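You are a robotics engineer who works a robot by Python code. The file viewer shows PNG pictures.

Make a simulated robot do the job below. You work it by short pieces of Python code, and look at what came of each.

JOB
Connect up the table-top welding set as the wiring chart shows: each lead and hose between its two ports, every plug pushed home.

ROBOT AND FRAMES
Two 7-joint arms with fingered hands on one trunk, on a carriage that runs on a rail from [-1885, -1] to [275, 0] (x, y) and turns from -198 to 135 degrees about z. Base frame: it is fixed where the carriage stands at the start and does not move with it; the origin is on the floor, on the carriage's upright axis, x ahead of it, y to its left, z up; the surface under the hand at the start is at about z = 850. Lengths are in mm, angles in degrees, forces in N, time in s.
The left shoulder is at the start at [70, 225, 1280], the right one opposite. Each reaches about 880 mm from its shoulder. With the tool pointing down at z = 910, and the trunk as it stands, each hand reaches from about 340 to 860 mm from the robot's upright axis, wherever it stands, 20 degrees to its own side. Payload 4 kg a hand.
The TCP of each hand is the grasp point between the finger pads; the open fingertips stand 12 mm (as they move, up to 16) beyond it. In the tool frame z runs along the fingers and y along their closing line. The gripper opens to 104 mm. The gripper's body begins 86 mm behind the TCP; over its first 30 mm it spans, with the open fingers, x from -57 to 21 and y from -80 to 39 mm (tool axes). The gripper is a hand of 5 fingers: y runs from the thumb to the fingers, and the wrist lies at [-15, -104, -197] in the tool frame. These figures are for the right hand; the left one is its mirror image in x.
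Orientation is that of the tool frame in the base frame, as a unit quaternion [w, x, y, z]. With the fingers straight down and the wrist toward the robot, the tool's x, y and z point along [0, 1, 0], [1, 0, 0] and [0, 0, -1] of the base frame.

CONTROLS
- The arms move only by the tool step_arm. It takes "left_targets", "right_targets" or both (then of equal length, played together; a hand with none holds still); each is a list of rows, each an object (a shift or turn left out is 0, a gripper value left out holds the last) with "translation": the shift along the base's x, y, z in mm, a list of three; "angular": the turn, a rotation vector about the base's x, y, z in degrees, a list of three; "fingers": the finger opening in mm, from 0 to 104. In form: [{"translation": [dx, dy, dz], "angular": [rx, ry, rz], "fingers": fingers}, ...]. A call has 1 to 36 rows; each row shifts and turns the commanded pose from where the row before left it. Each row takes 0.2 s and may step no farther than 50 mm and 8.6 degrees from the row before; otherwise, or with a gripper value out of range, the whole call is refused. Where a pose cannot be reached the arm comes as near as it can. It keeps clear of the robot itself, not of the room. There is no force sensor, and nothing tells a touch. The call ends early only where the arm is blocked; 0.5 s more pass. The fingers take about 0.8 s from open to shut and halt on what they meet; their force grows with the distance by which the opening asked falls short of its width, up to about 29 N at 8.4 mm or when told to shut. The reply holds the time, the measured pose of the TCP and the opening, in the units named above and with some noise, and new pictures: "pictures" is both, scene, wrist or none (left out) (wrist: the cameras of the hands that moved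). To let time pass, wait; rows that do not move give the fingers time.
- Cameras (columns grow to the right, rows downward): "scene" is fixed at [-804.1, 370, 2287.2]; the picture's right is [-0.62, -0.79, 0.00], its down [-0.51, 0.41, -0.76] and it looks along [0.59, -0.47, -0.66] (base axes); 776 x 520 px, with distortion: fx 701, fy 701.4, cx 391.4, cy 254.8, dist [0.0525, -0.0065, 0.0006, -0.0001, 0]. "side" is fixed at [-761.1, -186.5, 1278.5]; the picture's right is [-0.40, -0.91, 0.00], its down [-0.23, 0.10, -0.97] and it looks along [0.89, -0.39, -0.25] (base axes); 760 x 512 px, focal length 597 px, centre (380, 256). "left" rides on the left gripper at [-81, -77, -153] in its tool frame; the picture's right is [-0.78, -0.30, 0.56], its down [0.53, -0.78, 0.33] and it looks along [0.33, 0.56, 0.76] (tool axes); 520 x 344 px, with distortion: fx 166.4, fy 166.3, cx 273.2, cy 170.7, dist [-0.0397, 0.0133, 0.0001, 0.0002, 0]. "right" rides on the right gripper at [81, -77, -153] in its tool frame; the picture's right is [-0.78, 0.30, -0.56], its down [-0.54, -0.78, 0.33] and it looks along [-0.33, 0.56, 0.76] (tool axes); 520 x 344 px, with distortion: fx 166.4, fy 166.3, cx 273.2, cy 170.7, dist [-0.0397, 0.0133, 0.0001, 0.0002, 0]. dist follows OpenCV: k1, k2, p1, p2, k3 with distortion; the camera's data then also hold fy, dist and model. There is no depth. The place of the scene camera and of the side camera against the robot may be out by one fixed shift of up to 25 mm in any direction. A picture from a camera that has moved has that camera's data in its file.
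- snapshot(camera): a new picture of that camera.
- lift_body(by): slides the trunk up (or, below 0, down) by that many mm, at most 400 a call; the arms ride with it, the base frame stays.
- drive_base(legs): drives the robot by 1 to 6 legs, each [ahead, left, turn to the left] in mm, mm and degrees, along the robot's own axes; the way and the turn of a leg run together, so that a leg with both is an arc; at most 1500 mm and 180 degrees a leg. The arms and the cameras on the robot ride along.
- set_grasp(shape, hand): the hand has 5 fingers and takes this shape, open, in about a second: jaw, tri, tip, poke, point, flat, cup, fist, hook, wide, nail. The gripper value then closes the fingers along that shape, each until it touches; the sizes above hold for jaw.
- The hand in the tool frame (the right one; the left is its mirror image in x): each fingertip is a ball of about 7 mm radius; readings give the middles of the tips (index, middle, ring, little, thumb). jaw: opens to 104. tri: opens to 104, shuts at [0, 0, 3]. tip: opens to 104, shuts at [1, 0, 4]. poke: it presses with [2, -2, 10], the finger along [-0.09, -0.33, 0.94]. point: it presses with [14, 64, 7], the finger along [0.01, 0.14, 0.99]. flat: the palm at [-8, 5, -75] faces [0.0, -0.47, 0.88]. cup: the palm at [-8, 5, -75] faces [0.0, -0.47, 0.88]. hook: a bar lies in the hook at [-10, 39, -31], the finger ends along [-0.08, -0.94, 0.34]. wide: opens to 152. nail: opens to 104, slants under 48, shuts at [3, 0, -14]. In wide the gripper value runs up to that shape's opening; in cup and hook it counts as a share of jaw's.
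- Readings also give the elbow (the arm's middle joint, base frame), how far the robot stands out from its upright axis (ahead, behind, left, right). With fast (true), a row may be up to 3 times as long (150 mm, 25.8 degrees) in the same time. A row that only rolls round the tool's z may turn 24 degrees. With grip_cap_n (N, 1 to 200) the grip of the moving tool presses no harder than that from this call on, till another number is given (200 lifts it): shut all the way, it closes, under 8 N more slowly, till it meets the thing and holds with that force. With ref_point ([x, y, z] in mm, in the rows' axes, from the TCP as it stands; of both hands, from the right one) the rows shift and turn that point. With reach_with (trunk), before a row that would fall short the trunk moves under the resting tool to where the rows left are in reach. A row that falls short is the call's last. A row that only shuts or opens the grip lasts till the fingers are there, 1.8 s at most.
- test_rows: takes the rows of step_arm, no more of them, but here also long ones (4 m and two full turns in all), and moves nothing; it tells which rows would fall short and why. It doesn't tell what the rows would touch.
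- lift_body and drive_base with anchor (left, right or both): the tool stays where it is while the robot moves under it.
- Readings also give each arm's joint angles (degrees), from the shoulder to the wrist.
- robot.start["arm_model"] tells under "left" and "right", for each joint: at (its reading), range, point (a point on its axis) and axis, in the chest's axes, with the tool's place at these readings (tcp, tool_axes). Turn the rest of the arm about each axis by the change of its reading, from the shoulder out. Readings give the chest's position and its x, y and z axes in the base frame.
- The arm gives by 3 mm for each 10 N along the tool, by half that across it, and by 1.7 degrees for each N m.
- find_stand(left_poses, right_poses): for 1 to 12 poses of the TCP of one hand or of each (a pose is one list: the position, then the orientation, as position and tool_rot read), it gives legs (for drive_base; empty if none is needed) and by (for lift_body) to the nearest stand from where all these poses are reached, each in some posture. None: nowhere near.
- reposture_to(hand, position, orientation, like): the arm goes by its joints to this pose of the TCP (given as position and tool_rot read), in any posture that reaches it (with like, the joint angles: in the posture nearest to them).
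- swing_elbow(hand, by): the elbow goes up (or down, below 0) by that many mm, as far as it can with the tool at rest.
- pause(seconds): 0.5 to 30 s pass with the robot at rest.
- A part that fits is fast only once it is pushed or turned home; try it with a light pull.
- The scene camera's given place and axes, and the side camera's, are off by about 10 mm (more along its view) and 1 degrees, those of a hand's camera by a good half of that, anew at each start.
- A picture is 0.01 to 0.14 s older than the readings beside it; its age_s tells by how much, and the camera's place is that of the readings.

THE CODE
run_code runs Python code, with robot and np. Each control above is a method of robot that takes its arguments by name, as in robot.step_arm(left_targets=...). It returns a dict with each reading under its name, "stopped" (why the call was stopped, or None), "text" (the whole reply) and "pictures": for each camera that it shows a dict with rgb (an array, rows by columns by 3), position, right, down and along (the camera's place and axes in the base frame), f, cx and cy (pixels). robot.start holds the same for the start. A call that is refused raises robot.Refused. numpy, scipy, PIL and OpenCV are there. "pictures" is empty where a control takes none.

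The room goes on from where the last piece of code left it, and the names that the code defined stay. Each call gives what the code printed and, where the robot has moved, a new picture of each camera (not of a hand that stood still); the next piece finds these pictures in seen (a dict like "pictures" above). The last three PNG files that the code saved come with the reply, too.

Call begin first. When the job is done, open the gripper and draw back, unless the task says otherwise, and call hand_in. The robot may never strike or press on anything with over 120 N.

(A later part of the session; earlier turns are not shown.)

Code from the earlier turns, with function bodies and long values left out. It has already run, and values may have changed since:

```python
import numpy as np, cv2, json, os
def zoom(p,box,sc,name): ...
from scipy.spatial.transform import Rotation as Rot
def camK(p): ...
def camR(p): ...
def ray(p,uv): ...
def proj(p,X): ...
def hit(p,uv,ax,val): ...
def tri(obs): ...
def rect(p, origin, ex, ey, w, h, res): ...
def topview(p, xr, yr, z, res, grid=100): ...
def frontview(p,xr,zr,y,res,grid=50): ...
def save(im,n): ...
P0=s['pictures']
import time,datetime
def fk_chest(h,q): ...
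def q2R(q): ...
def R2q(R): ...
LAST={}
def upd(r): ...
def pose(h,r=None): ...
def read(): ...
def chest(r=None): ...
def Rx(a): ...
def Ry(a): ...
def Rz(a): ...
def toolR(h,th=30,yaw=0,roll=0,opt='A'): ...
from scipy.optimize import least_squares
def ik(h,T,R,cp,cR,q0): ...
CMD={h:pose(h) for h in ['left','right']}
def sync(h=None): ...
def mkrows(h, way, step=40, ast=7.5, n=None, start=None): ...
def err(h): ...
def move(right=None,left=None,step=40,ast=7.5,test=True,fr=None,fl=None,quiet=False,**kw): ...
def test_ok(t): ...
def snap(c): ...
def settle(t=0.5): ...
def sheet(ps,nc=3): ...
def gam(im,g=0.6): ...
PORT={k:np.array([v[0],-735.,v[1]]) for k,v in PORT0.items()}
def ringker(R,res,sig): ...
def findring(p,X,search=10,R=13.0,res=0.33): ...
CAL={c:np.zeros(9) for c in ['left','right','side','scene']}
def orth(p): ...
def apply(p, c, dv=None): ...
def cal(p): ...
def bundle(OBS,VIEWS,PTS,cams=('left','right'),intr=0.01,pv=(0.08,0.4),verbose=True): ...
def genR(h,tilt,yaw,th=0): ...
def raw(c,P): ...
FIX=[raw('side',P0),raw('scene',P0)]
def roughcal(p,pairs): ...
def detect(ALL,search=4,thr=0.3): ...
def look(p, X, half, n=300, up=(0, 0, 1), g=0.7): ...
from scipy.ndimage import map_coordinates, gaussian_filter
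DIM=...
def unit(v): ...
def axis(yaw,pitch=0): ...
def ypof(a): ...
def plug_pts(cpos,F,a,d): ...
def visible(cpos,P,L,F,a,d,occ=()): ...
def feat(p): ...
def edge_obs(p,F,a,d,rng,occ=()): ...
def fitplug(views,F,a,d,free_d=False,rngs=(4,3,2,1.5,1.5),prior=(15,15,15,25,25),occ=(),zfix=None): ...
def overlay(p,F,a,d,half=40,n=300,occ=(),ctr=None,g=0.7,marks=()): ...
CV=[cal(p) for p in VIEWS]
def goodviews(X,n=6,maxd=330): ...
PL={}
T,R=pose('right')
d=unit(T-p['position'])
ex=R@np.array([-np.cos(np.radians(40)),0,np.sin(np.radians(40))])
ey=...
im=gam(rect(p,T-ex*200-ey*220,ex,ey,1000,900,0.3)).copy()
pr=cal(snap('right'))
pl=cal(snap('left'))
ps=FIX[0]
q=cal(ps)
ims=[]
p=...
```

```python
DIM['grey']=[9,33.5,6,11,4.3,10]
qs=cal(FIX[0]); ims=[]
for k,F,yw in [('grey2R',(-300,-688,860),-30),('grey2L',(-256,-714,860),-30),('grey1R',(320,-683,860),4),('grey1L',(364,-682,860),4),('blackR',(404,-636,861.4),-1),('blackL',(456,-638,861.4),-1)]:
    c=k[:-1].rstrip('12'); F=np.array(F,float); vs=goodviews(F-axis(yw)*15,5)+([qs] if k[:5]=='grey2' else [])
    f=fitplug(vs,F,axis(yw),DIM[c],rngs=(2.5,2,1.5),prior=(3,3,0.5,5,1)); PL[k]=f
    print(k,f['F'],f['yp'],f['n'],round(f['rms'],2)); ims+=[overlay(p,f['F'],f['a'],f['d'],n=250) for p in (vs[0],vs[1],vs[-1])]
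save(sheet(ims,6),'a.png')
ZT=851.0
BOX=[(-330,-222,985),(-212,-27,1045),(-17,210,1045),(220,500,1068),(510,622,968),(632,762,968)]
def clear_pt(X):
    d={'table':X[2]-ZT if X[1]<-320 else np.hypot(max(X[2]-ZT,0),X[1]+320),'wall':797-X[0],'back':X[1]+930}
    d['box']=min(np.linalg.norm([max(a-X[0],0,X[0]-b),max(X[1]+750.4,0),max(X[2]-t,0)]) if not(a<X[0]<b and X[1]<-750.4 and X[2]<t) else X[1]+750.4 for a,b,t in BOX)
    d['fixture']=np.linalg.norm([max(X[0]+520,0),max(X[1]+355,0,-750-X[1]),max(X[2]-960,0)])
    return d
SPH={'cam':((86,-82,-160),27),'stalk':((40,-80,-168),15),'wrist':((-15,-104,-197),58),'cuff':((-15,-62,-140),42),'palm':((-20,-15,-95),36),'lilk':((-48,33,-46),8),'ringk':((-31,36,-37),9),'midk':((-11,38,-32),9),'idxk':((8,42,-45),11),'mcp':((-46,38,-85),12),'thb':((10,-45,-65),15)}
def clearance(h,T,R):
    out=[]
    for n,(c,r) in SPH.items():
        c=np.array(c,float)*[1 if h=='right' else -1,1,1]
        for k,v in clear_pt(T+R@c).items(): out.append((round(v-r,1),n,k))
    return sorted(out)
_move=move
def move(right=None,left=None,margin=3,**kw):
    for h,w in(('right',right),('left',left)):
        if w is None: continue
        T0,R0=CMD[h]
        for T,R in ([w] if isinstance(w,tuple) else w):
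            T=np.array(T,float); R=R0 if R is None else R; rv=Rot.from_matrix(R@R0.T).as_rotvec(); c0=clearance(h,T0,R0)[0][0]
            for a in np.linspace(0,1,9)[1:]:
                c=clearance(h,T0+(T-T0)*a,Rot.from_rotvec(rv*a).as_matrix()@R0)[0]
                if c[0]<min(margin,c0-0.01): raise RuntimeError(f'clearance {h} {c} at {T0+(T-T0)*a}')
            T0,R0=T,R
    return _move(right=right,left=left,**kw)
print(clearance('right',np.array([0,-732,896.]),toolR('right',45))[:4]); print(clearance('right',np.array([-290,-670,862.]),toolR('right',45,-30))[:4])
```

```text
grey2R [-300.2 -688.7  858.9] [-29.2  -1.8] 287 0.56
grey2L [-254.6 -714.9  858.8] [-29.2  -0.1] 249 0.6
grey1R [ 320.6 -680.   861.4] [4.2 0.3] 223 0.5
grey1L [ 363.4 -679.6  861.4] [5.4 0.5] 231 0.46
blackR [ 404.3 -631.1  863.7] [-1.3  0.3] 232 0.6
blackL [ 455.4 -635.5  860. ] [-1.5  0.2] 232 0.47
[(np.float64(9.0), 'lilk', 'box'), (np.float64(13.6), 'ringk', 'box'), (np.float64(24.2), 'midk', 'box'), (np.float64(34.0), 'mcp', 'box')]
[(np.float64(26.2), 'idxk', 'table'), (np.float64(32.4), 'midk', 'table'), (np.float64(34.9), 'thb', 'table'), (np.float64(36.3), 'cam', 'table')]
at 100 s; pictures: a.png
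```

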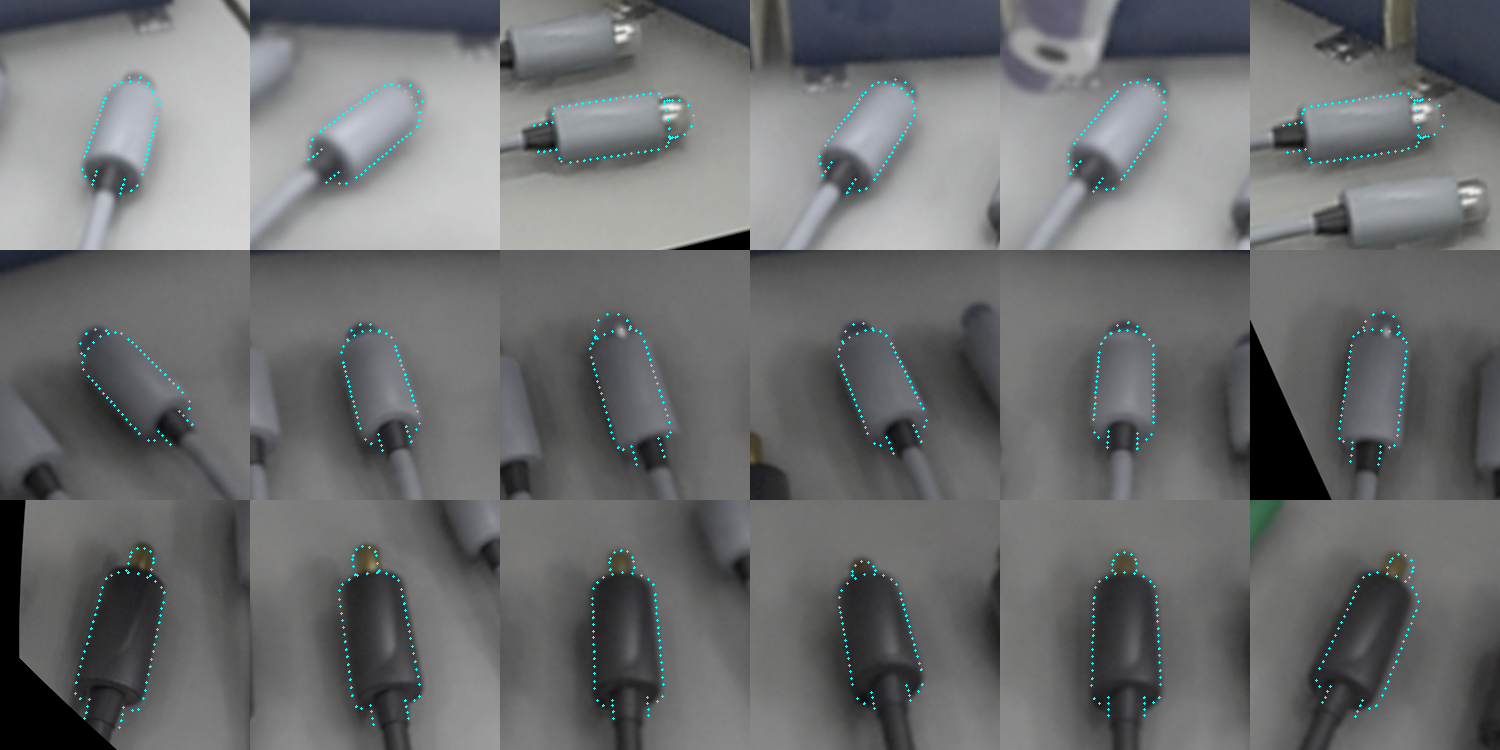

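```python
GZ=np.array([0,0,3.5])
def servo(h,T,R,tol=0.7,n=3,quiet=True,**kw):
    T=np.array(T,float)
    move(**{h:(T+BIAS[h],R)},quiet=True,**kw); settle()
    for i in range(n):
        e=pose(h)[0]-T
        if np.linalg.norm(e)<tol: break
        if np.linalg.norm(e)>6: print('large error',e); break
        move(**{h:(CMD[h][0]-0.8*e,R)},quiet=True,test=False); settle()
    e=pose(h)[0]-T; BIAS[h]=np.clip(CMD[h][0]-pose(h)[0],-3,3)
    if not quiet: print(h,'servo err',e,'bias',BIAS[h])
    return e
BIAS={'left':np.zeros(3),'right':np.zeros(3)}
def grip(h,w,**kw):
    r=upd(robot.step_arm(**{h+'_targets':[{'fingers':w}]},**kw)); return r
def tips(h):
    T,R=pose(h); f=np.array(LAST[h+'_fingertips']); return T+R@f[0],T+R@f[4]
def pregrasp(h,f,back,th=45,dz=0,roll=0):
    yw=f['yp'][0]; R=toolR(h,th,yw,roll); G=f['F']-axis(yw)*back; G[2]=ZT+f['d'][0]+dz
    return G-R@GZ,R
T,R=pregrasp('right',PL['grey2R'],18); print(T)
move(right=(T+[0,0,70],R),left=((-60,-640,930),toolR('left',40,-5)),fr=34,fl=14)
servo('right',T+[0,0,22],R,quiet=False)
print(tips('right'))
def show(X,cams=('right','left','side'),half=50,n=400,f=None,marks=(),name='a.png',occ=()):
    ims=[];ps=[]
    for c in cams:
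        p=cal(snap(c)); ps.append(p)
        if f is not None: ims.append(overlay(p,f['F'],f['a'],f['d'],half,n,ctr=X,marks=marks,occ=occ))
        else:
            im,to,_=look(p,X,half,n)
            for M in marks:
                i,j=to(np.array(M)); cv2.drawMarker(im,(int(round(i)),int(round(j))),(255,0,255),cv2.MARKER_CROSS,9,1)
            ims.append(im)
    save(np.hstack(ims),name); return ps
ps=show(T+[0,0,10],f=PL['grey2R'],marks=tips('right'))
```

```text
[-290.2 -670.8  862.5]
right [-289.2 -671.5  932.2] err [ 1.  -0.7 -0.3] [ 0.  -0.1  0. ] w 33.5 q [ 46.4  49.4 -61.   90.   37.9 -31.7 -27.8]
left [ -61.5 -641.9  930.2] err [-1.5 -1.9  0.2] [ 0.   0.1 -0.2] w 15.0 q [ 57.4  20.7 -74.2  81.6  54.5 -36.2 -47.9]
right servo err [0.4 0.  0.1] bias [-0.5  0.5  1.8]
(array([-269.8, -685. ,  881.7]), array([-312.9, -660.4,  883.3]))
at 108 s; pictures: scene, right, left, side, a.png
```

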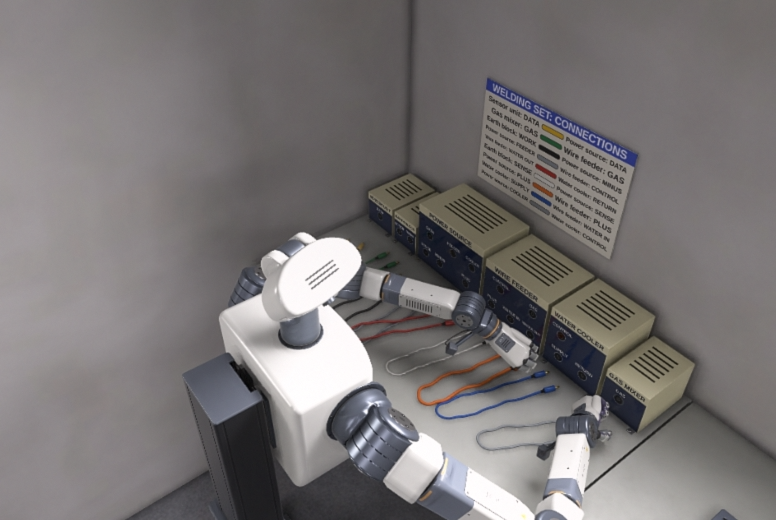

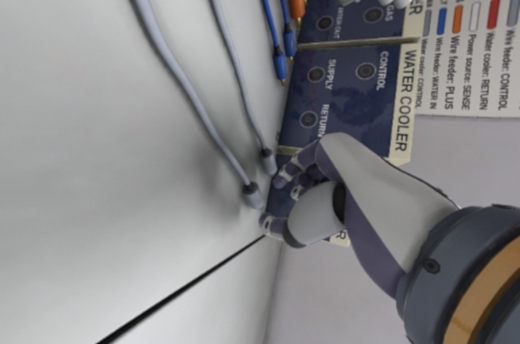

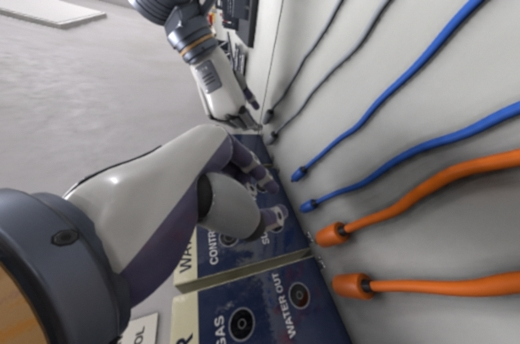

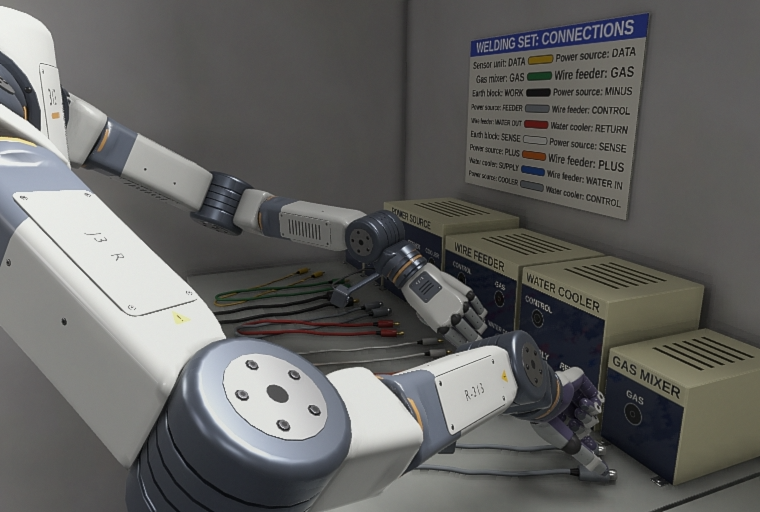

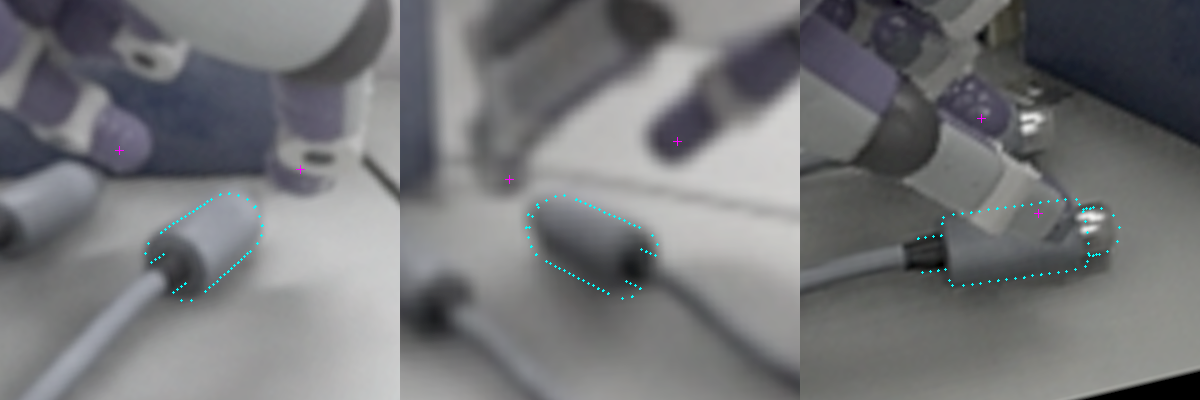

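```python
servo('right',T,R,quiet=False,step=8)
r=grip('right',20); r=grip('right',0,grip_cap_n=200); settle(); print(LAST['right_width'],LAST['right_fingertips'],err('right'))
ps0=show(T,f=PL['grey2R'],marks=tips('right'),name='a.png')
move(right=(CMD['right'][0]+[0,0,45],None),step=10); settle(); print(LAST['right_width'],LAST['right_fingertips'])
f=dict(PL['grey2R']); f['F']=f['F']+[0,0,45]
ps=show(T+[0,0,45],f=f,marks=tips('right'),name='b.png')
```

```text
right servo err [ 0.1  0.1 -0.2] bias [-0.5  0.3  2. ]
14.2 [[1.3, 13.3, 3.3], [-8.4, -3.1, -58.3], [-24.6, -5.3, -65.4], [-36.7, -5.8, -70.1], [-1.3, -13.9, 1.0]] (array([ 0.8, -0.9, -0.6]), array([ 0. , -0.1,  0. ]))
right [-289.4 -669.9  907.9] err [ 1.2  0.5 -1.4] [ 0.  -0.1  0. ] w 13.6 q [ 44.2  48.  -60.9  87.5  35.9 -29.3 -27.7]
13.6 [[1.3, 13.3, 3.3], [-8.4, -3.1, -58.3], [-24.6, -5.3, -65.4], [-36.7, -5.8, -70.1], [0.0, -14.2, 2.8]]
at 114 s; pictures: scene, right, side, a.png, b.png
```

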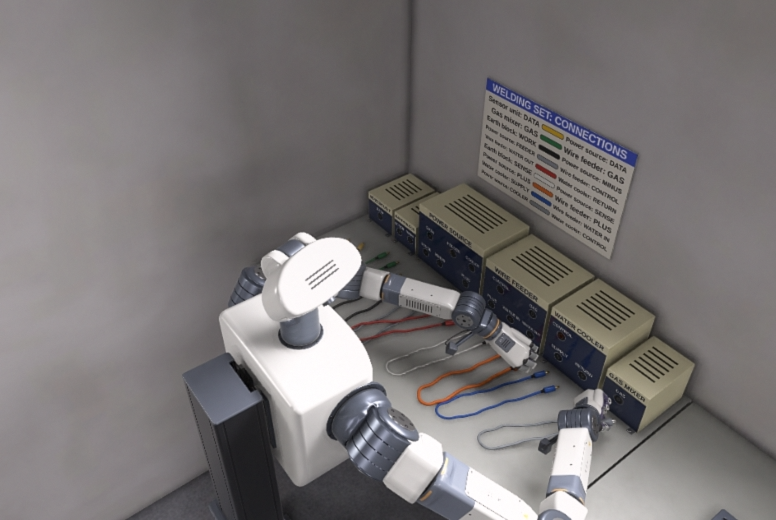

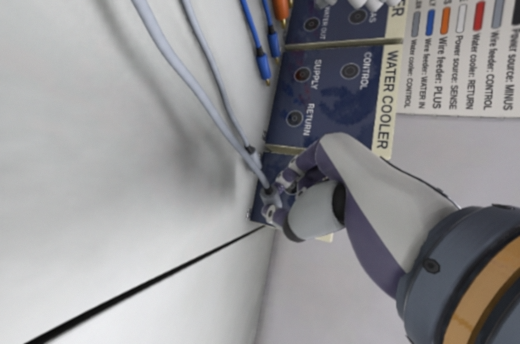

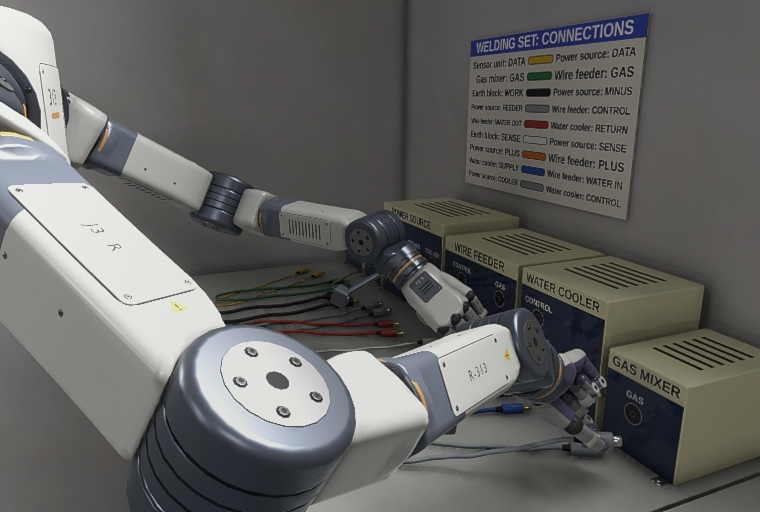

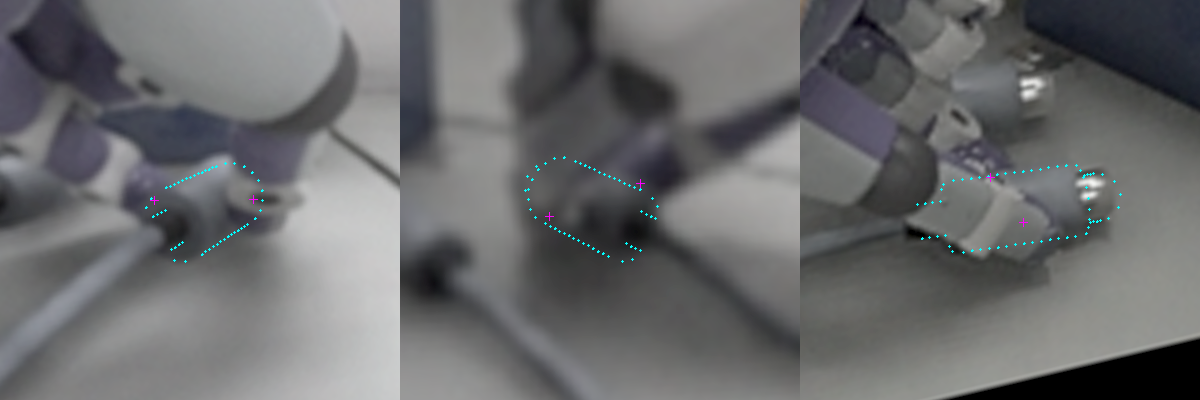

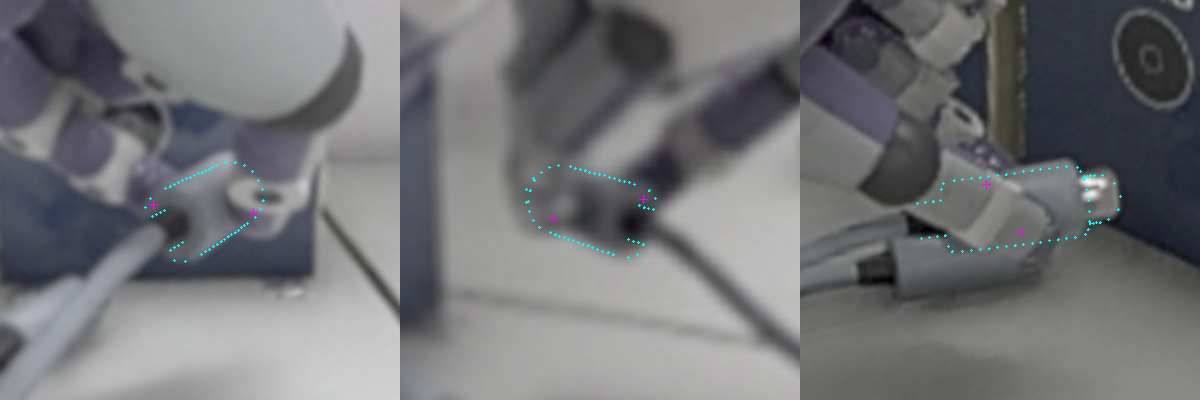

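```python
def drive(x=None,heading=None,**kw):
    x0,y0,h0=LAST['robot x, y, heading']; legs=[]
    if x is not None:
        d=Rz(-h0)@np.array([x-x0,0,0]); legs.append([float(d[0]),float(d[1]),0])
    if heading is not None: legs.append([0,0,float(heading-h0)])
    r=upd(robot.drive_base(legs=legs,**kw)); settle(); sync()
    for h in BIAS: BIAS[h]=np.zeros(3)
    print('drive',r['stopped'],LAST['robot x, y, heading'],pose('right')[0],pose('left')[0]); return r
move(right=((-310,-660,990),toolR('right',45,-20)),left=((50,-600,1000),toolR('left',35)))
drive(-150)
R=toolR('right',45,-15)
move(right=((-470,-715,930),R))
settle()
```

```text
right [-309.2 -661.4  991. ] err [ 0.8 -1.4  1. ] [-0.1  0.1 -0.3] w 13.6 q [ 56.5  58.3 -67.7  93.5  64.7 -28.7 -49.4]
left [  51.3 -601.6  999.4] err [ 1.3 -1.6 -0.6] [ 0.3  0.3 -0.3] w 15.0 q [ 60.3  40.  -69.8 102.5  61.9 -45.9 -40.7]
drive None [-150.1, 1.9, -91.6] [-457.5 -662.6  989.5] [ -98.1 -601.   999.6]
Traceback (most recent call last):
  File "code27", line 13, in <module>
    move(right=((-470,-715,930),R))
    ~~~~^^^^^^^^^^^^^^^^^^^^^^^^^^^
  File "code24", line 32, in move
    if c[0]<min(margin,c0-0.01): raise RuntimeError(f'clearance {h} {c} at {T0+(T-T0)*a}')
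                                 ^^^^^^^^^^^^^^^^^^^^^^^^^^^^^^^^^^^^^^^^^^^^^^^^^^^^^^^^^
RuntimeError: clearance right (np.float64(0.4), 'cam', 'fixture') at [-470. -715.  930.]
at 119 s; pictures: scene, right, left, side
```

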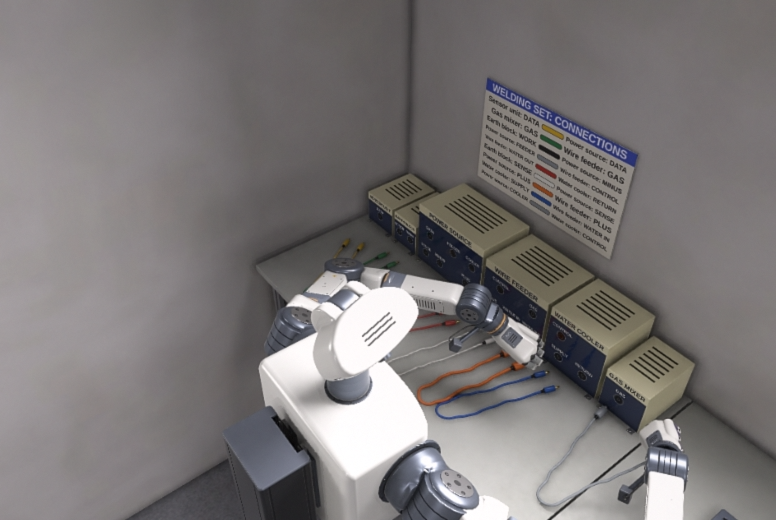

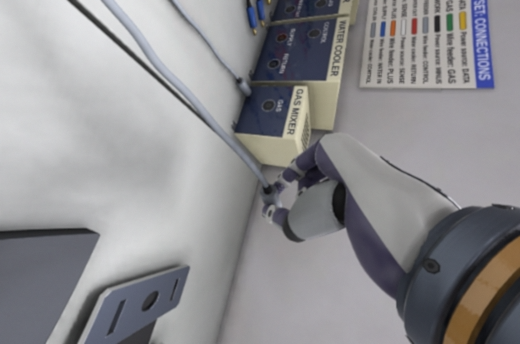

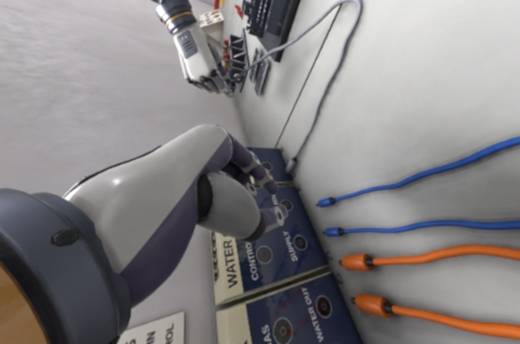

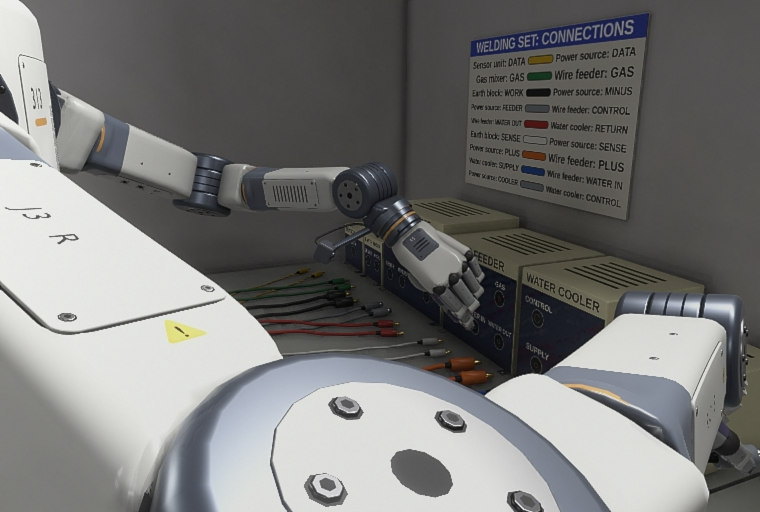

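```python
R=toolR('right',45,-15)
move(right=((-450,-715,930),R))
servo('right',(-450,-715,864),R,step=15,quiet=False)
grip('right',34); settle()
move(right=[((-450,-705,910),R),((-400,-640,960),toolR('right',30,-25))],step=20); settle()
print(LAST['right_elbow'])
pr=cal(snap('right'));pl=cal(snap('left'))
save(np.vstack([gam(topview(p,(-520,-120),(-780,-560),860,0.4,50),0.9) for p in(pr,pl)]),'a.png')
```

```text
right [-446.9 -714.2  931. ] err [3.1 0.8 1. ] [-0.1 -0.3 -0.1] w 13.6 q [ 56.4  47.2 -69.5  73.1  89.4 -24.7 -81.8]
Traceback (most recent call last):
  File "code28", line 4, in <module>
    servo('right',(-450,-715,864),R,step=15,quiet=False)
    ~~~~~^^^^^^^^^^^^^^^^^^^^^^^^^^^^^^^^^^^^^^^^^^^^^^^
  File "code25", line 5, in servo
    move(**{h:(T+BIAS[h],R)},quiet=True,**kw); settle()
    ~~~~^^^^^^^^^^^^^^^^^^^^^^^^^^^^^^^^^^^^^
  File "code24", line 32, in move
    if c[0]<min(margin,c0-0.01): raise RuntimeError(f'clearance {h} {c} at {T0+(T-T0)*a}')
                                 ^^^^^^^^^^^^^^^^^^^^^^^^^^^^^^^^^^^^^^^^^^^^^^^^^^^^^^^^^
RuntimeError: clearance right (np.float64(2.7), 'cuff', 'fixture') at [-450.  -715.   880.5]
at 119 s; pictures: scene, right, side
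```

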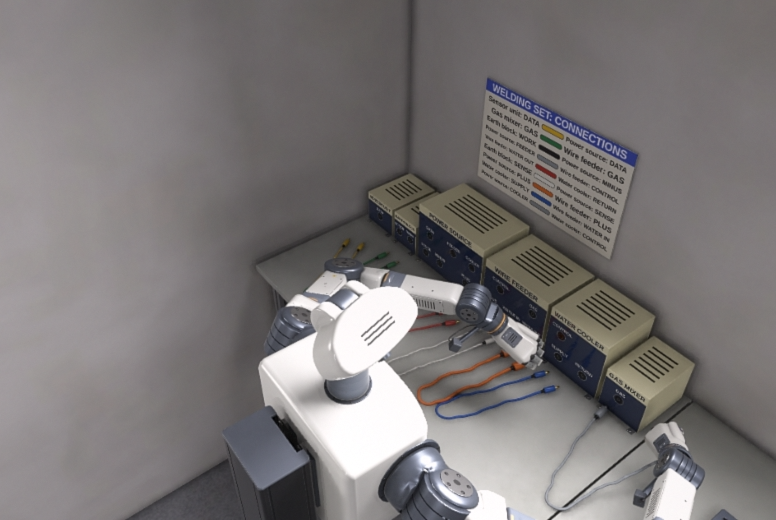

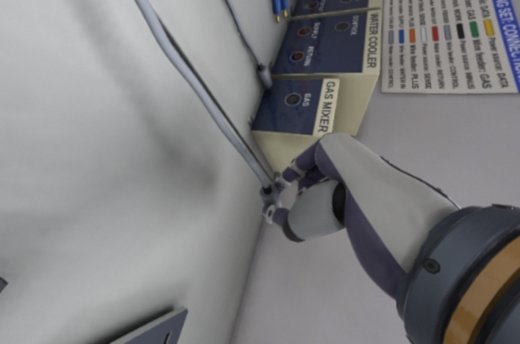

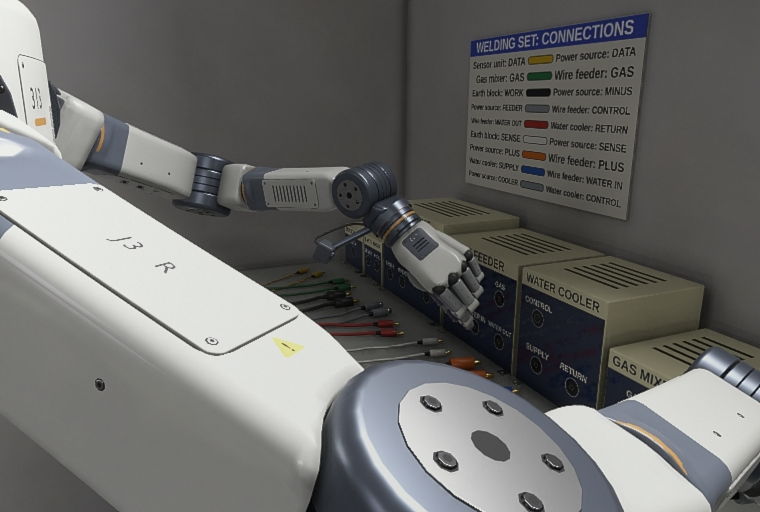

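```python
_cp0=clear_pt
def clear_pt(X):
    d=_cp0(X)
    d['fixture']=min(np.linalg.norm([max(X[0]-x,0),max(X[1]+355,0,-750-X[1]),max(X[2]-z,0)]) for x,z in((-520,872),(-548,920),(-680,985)))
    return d
servo('right',(-445,-715,864),R,step=15,quiet=False)
print(LAST['right_elbow'])
grip('right',34); settle()
move(right=[((-445,-705,910),R),((-400,-640,960),toolR('right',30,-25))],step=20); settle()
pr=cal(snap('right'));pl=cal(snap('left'))
save(np.vstack([gam(topview(p,(-520,-120),(-780,-560),860,0.4,50),0.9) for p in(pr,pl)]),'a.png')
```

```text
right servo err [-0.2 -0.2  0.2] bias [-1.1 -1.6  0.7]
[-587.7, -269.1, 1108.3]
right [-399.8 -639.7  959.3] err [ 0.2  0.3 -0.7] [-0.2 -0.  -0.2] w 33.7 q [ 58.7  51.9 -70.4  93.3  63.6 -39.5 -33.9]
at 128 s; pictures: scene, right, side, a.png
```

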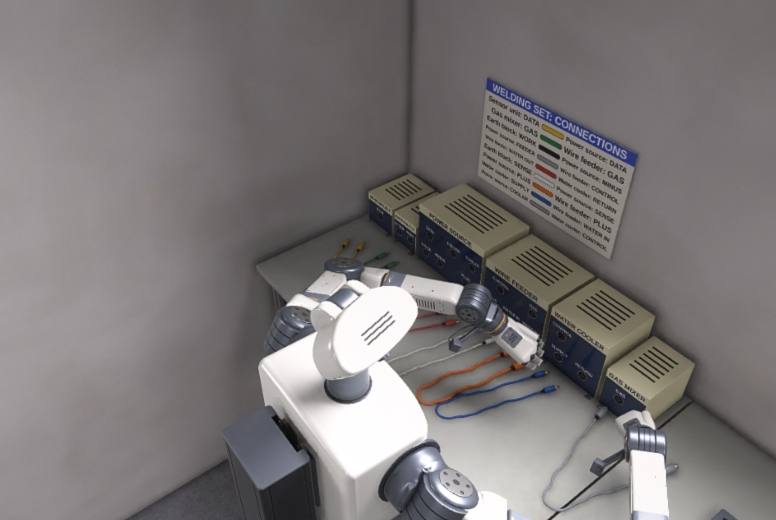

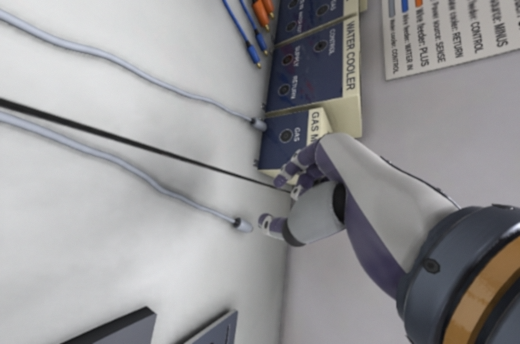

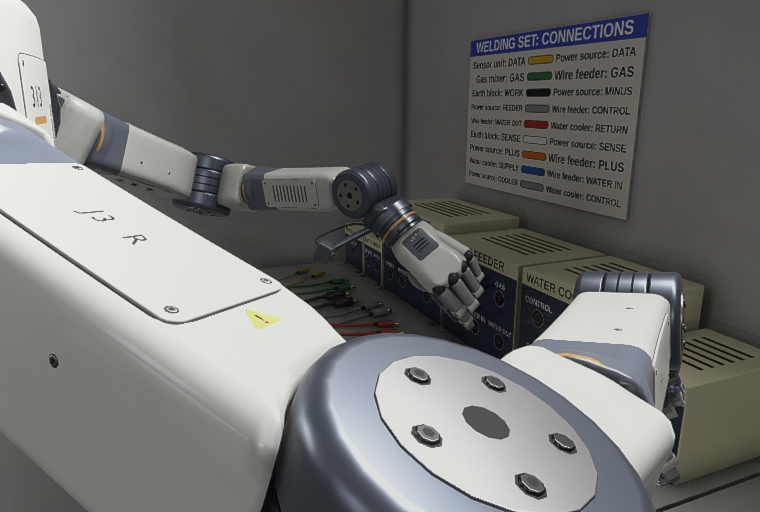

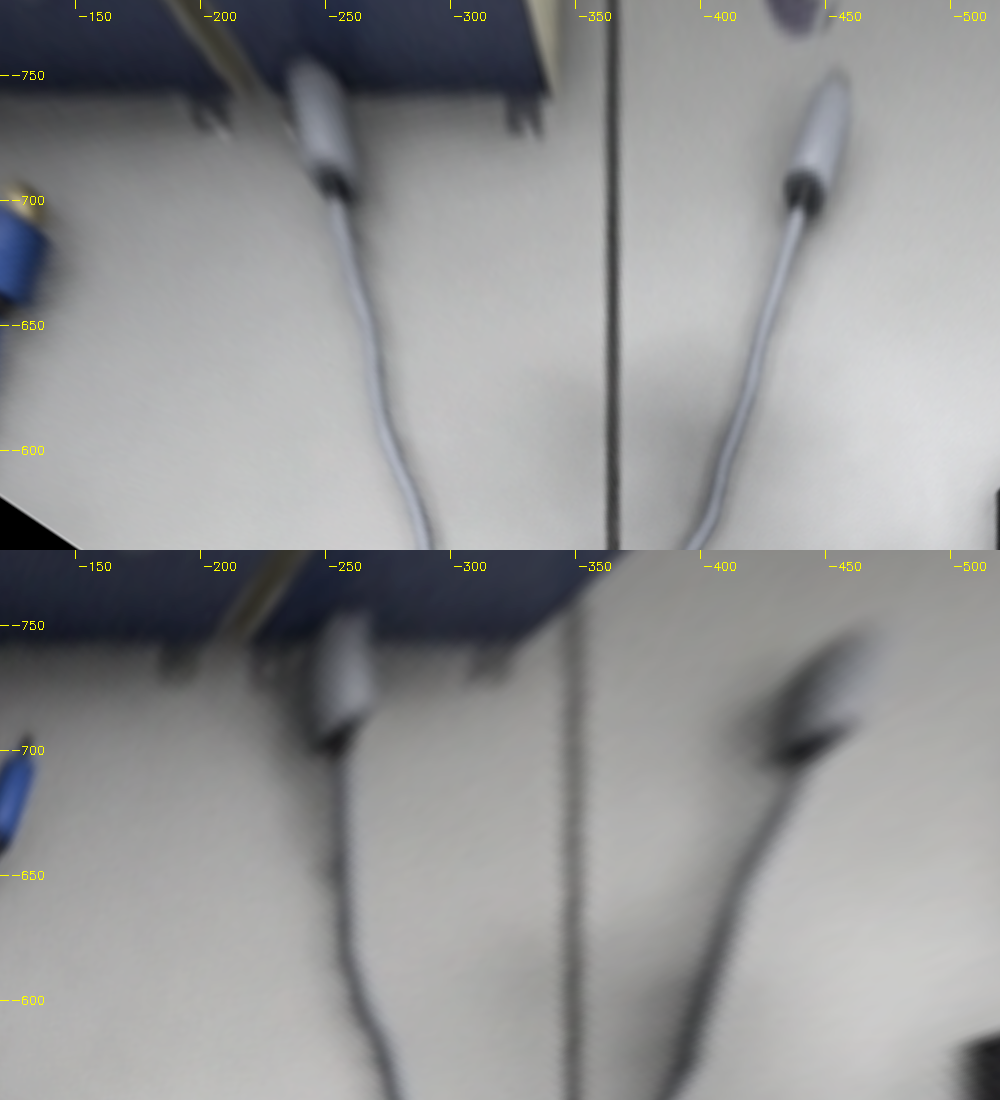

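```python
def finger_occ(h):
    T,R=pose(h); f=np.array(LAST[h+'_fingertips']); o=[]
    for i,dirn in((0,np.array([0,0.5,-0.87])),(4,np.array([0,-0.45,-0.9]))):
        for t,r in((0,8.5),(8,9),(16,10),(26,11),(36,12)): o.append((T+R@(f[i]+dirn*t),r))
    return o
def locate(h,col,xy,yaw,poses=None,extra=(),z=None,name='a.png',th=45):
    sg=1 if h=='right' else -1
    d=DIM[col]; F=np.array([*xy,z or ZT+d[0]+0.3]); G=F-axis(yaw)*d[1]/2; G[1]=max(G[1],-700)
    vs=[]
    for off,t,yw in poses or [((sg*70,0,75),22,-sg*10),((0,0,50),th,yaw)]:
        move(**{h:(G+off,toolR(h,t,yw))},quiet=True); settle(); vs.append(cal(snap(h)))
    vs+=[cal(snap(c)) for c in extra]
    f=fitplug(vs,F,axis(yaw),d,prior=(8,8,1.0 if z is None else 4,15,3 if z is None else 10)); f['col']=col
    print(f['F'],f['yp'],'n',f['n'],'rms',round(f['rms'],2),'sd',f['sd'])
    save(np.hstack([overlay(p,f['F'],f['a'],d,40,330) for p in vs]),name); LAST['vs']=vs
    return f
f=locate('right','grey',(-246,-738),7,extra=['left'],z=861)
```

```text
[-250.2 -738.3  861.5] [3.4 2.3] n 126 rms 0.65 sd [0.3 0.5 0.4 0.5 0.9]
at 132 s; pictures: scene, right, side, a.png
```

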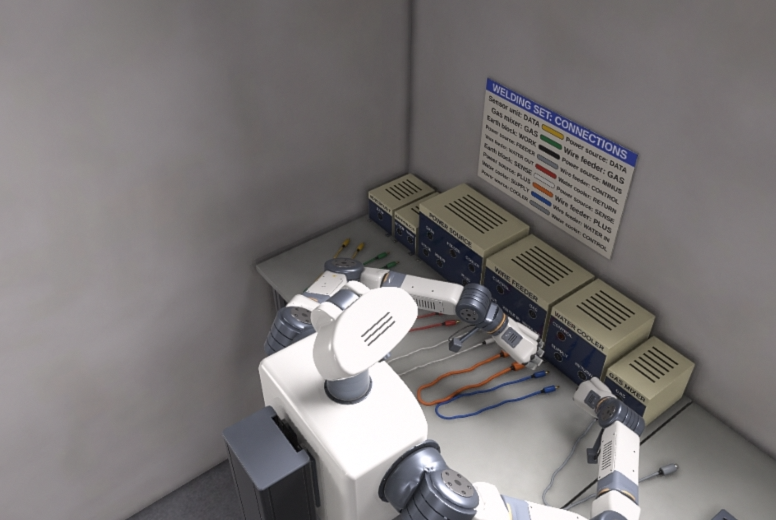

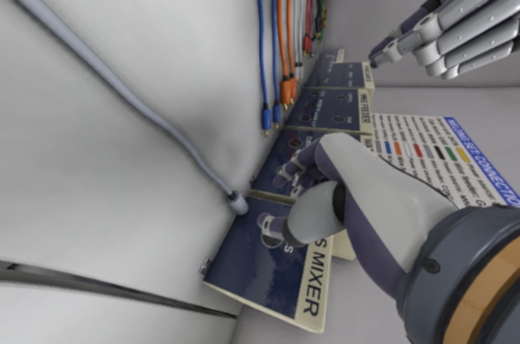

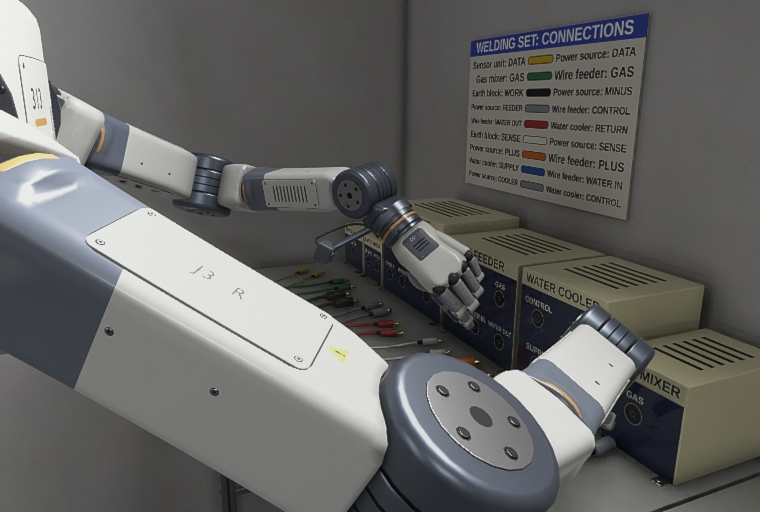

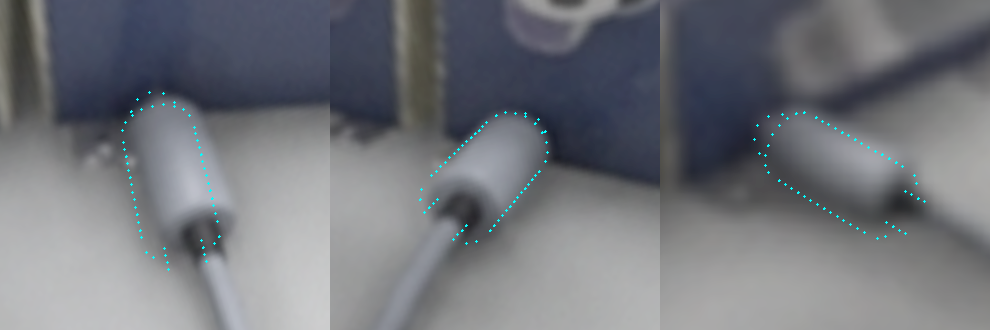

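```python
def coarse(views,F,a,d,rng=(8,8,0,12,0),st=(1,1.5,1,3,3),occ=()):
    gs=[np.arange(-r,r+1e-6,s_) if r>0 else np.array([0.]) for r,s_ in zip(rng,st)]
    y0,p0=ypof(a); C0=F-a*d[1]/2
    e=Rz(y0); sh=np.stack(np.meshgrid(gs[0],gs[1],gs[2],indexing='ij'),-1).reshape(-1,3)@e.T
    best=(-1,)
    for dy in gs[3]:
      for dp in gs[4]:
        a2=axis(y0+dy,p0+dp); F2=C0+a2*d[1]/2; S=np.zeros(len(sh))
        for p in views:
            P,N,L=plug_pts(p['position'],F2,a2,d); ok=visible(p['position'],P,L,F2,a2,d,occ)
            uv=proj(p,P); H,W=p['rgb'].shape[:2]; ok&=np.isfinite(uv).all(1)
            if not ok.any(): continue
            P,N,L,uv=P[ok],N[ok],L[ok],uv[ok]
            n=proj(p,P+0.2*N)-uv; n/=np.linalg.norm(n,axis=1)[:,None]
            U=uv[None]+(proj(p,F2+sh)-proj(p,F2))[:,None]; ft=feat(p)
            def smp(U): return np.stack([map_coordinates(ft[...,c],[U[...,1],U[...,0]],order=1,mode='nearest') for c in range(4)],-1)
            G=np.linalg.norm(smp(U+0.6*n)-smp(U-0.6*n),axis=-1)
            S+=np.sqrt(np.minimum(G,2.0)).sum(1)
        i=S.argmax()
        if S[i]>best[0]: best=(S[i],F2+sh[i],a2)
    return best[1],best[2]
def locfit(vs,col,F,a,z=None,name='a.png',rng=(8,8,0,12,0)):
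    d=DIM[col]
    F,a=coarse(vs,np.array(F,float),a,d,rng)
    f=fitplug(vs,F,a,d,rngs=(1.5,1.2,1.2),prior=(2,2,0.8 if z is None else 3,4,2 if z is None else 6)); f['col']=col
    print(f['F'],f['yp'],'n',f['n'],'rms',round(f['rms'],2))
    save(np.hstack([overlay(p,f['F'],f['a'],d,40,330) for p in vs]),name); LAST['vs']=vs
    return f
def locate(h,col,xy,yaw,poses=None,extra=(),z=None,name='a.png',th=45,rng=(8,8,0,12,0)):
    sg=1 if h=='right' else -1
    d=DIM[col]; F=np.array([*xy,z or ZT+d[0]+0.5]); G=F-axis(yaw)*d[1]/2; G[1]=max(G[1],-700)
    vs=[]
    for off,t,yw in poses or [((sg*50,0,75),22,-sg*10),((0,0,50),th,yaw)]:
        move(**{h:(G+off,toolR(h,t,yw))},quiet=True); settle(); vs.append(cal(snap(h)))
    vs+=[cal(snap(c)) for c in extra]
    return locfit(vs,col,F,axis(yaw),z,name,rng)
t0=time.time(); f=locfit(LAST['vs'],'grey',(-248,-738,861),axis(7)); print(time.time()-t0)
def hands_gap(a=None,b=None):
    a=a or CMD['right']; b=b or CMD['left']; S=dict(SPH); S['tip']=((0,0,0),25)
    return min((round(np.linalg.norm(a[0]+a[1]@np.array(c1,float)-b[0]-b[1]@(np.array(c2,float)*[-1,1,1]))-r1-r2,1),n1,n2) for n1,(c1,r1) in S.items() for n2,(c2,r2) in S.items())
_move2=move
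def move(right=None,left=None,gap=10,**kw):
    W={h:([w] if isinstance(w,tuple) else (w or [])) for h,w in(('right',right),('left',left))}; cur=dict(CMD); g0=hands_gap()[0]
    for i in range(max(len(w) for w in W.values())):
        nx={h:((np.array(W[h][i][0],float),cur[h][1] if W[h][i][1] is None else W[h][i][1]) if i<len(W[h]) else cur[h]) for h in W}
        for a in (0.25,0.5,0.75,1):
            ip={h:(cur[h][0]+(nx[h][0]-cur[h][0])*a,Rot.from_rotvec(Rot.from_matrix(nx[h][1]@cur[h][1].T).as_rotvec()*a).as_matrix()@cur[h][1]) for h in W}
            g=hands_gap(ip['right'],ip['left'])
            if g[0]<min(gap,g0-0.01): raise RuntimeError(f'hands too near {g}')
        cur=nx
    return _move2(right=right,left=left,**kw)
print(hands_gap())
```

```text
[-249.7 -738.4  861.2] [7.8 1.2] n 101 rms 0.45
1.5193700790405273
(np.float64(89.8), 'mcp', 'ringk')
at 132 s; pictures: a.png
```

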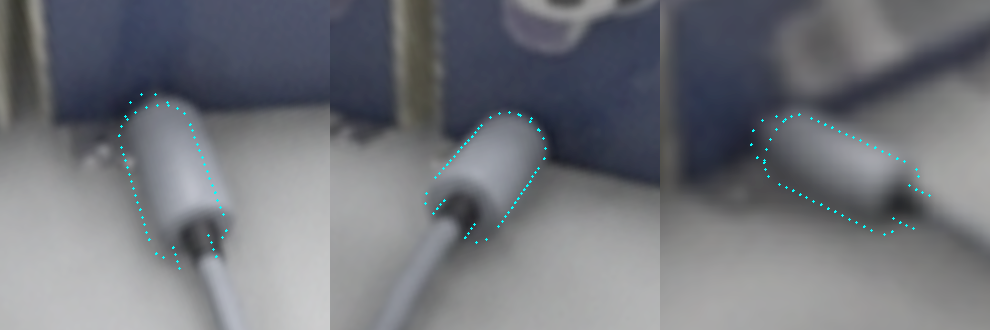

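```python
USED=set()
def ringres(p,search=5):
    o=[]
    for k,X in PORT.items():
        if k in USED: continue
        g=findring(p,X,search=search)
        if g and g['score']>0.35: o.append((k,g))
    return o
for p in LAST['vs']: print([(k,np.round(g['X']-PORT[k],1)[[0,2]].tolist()) for k,g in ringres(p)])
f=locfit(LAST['vs'],'grey',(-250,-738,862),axis(7),z=862,rng=(6,6,4,9,6))
```

```text
[('WF_GAS', [-2.2, 0.5]), ('GM_GAS', [-2.1, 1.1])]
[]
[('WF_WOUT', [0.0, 0.7])]
[-251.5 -737.8  863.7] [7.8 1.9] n 103 rms 0.47
at 132 s; pictures: a.png
```

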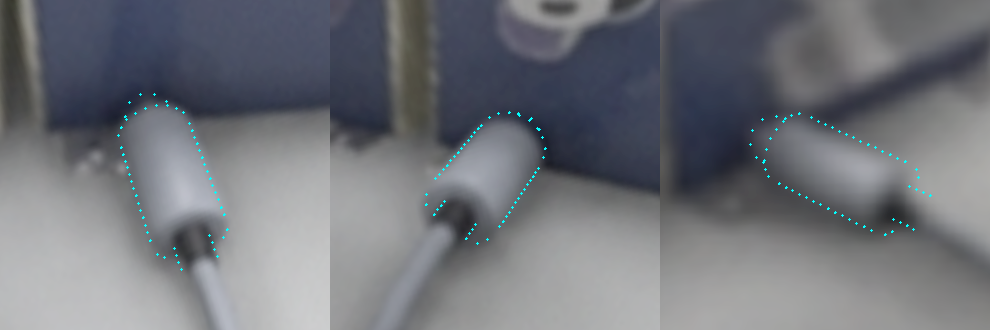

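```python
def fitpose(p,sd=(0.12,1.0),search=5,verbose=False):
    o=ringres(p,search)
    if not o: return p,None
    def f(v):
        q=apply(p,np.zeros(9),v); return np.r_[np.concatenate([(proj(q,PORT[k])-g['uv'])/0.2 for k,g in o]),v[:3]/sd[0],v[3:]/sd[1]]
    r=least_squares(f,np.zeros(6),loss='soft_l1',f_scale=2); q=apply(p,np.zeros(9),r.x)
    if verbose: print(p['cam'],len(o),'dpos',r.x[3:],'drot',np.round(r.x[:3],2).tolist(),'rms',np.sqrt((r.fun[:-6]**2).mean()).round(2),[np.round(g['X']-PORT[k],1)[[0,2]].tolist() for k,g in o])
    return q,r.x
for a,b,c,d in [((-280,-660,950),(35,-30),(100,-650,950),(35,-30)),((-230,-670,960),(30,-60),(60,-660,960),(30,-50)),((-200,-690,936),(22,-10),(50,-660,940),(40,-10))]:
    move(right=(a,genR('right',*b)),left=(c,genR('left',*d)),quiet=True); settle()
    for h in('right','left'): fitpose(cal(snap(h)),verbose=True)
    settle(1.0)
    for h in('right','left'): fitpose(cal(snap(h)),verbose=True)
```

```text
right 5 dpos [0.  0.2 0. ] drot [0.0, 0.0, 0.01] rms 0.24 [[-0.4, 0.2], [-0.3, -0.0], [-0.5, 0.0], [-0.0, 0.1], [-0.5, 0.0]]
left 4 dpos [-0.2  0.1 -0.2] drot [-0.0, -0.03, -0.02] rms 0.33 [[0.3, 0.3], [0.2, 0.4], [0.4, 0.3], [0.8, 0.5]]
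right 5 dpos [0.  0.2 0. ] drot [0.0, 0.01, 0.01] rms 0.25 [[-0.4, 0.3], [-0.4, 0.1], [-0.5, 0.1], [-0.0, 0.2], [-0.5, 0.0]]
left 4 dpos [-0.3  0.1 -0.2] drot [-0.01, -0.03, -0.02] rms 0.37 [[0.3, 0.3], [0.2, 0.3], [0.4, 0.3], [0.8, 0.5]]
right 6 dpos [-0.3  0.8  0.2] drot [-0.0, 0.02, 0.09] rms 0.24 [[-1.6, 0.6], [-1.0, 0.5], [-1.2, 0.2], [-0.4, 0.3], [-0.1, 0.2], [-0.5, 0.2]]
left 7 dpos [-0.2  0.6  0.1] drot [0.02, -0.07, -0.0] rms 0.41 [[-0.5, 0.1], [-0.3, -0.3], [0.2, 0.5], [0.6, 0.7], [0.4, 0.4], [0.4, 0.6], [0.9, 0.5]]
right 6 dpos [-0.2  0.7  0.2] drot [-0.01, 0.02, 0.08] rms 0.24 [[-1.4, 0.5], [-0.9, 0.5], [-1.1, 0.1], [-0.5, 0.2], [-0.0, 0.1], [-0.5, 0.1]]
left 7 dpos [-0.3  0.5  0.1] drot [0.01, -0.08, 0.0] rms 0.41 [[-0.5, -0.1], [-0.2, -0.4], [0.3, 0.4], [0.5, 0.6], [0.4, 0.4], [0.4, 0.5], [0.8, 0.5]]
right 2 dpos [ 0.9  0.3 -0.2] drot [0.02, -0.09, 0.02] rms 0.22 [[-1.6, -0.1], [-1.2, 0.6]]
left 4 dpos [-0.4 -0.8 -0.6] drot [0.02, 0.08, 0.07] rms 0.45 [[0.4, 0.7], [0.2, 0.6], [-0.7, 0.2], [-1.3, -0.4]]
right 2 dpos [ 0.9  0.3 -0.2] drot [0.02, -0.1, 0.02] rms 0.24 [[-1.6, -0.2], [-1.2, 0.6]]
left 4 dpos [-0.3 -0.8 -0.6] drot [0.02, 0.07, 0.07] rms 0.44 [[0.4, 0.7], [0.2, 0.6], [-0.8, 0.1], [-1.3, -0.3]]
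at 142 s; pictures: scene, right, left, side
```

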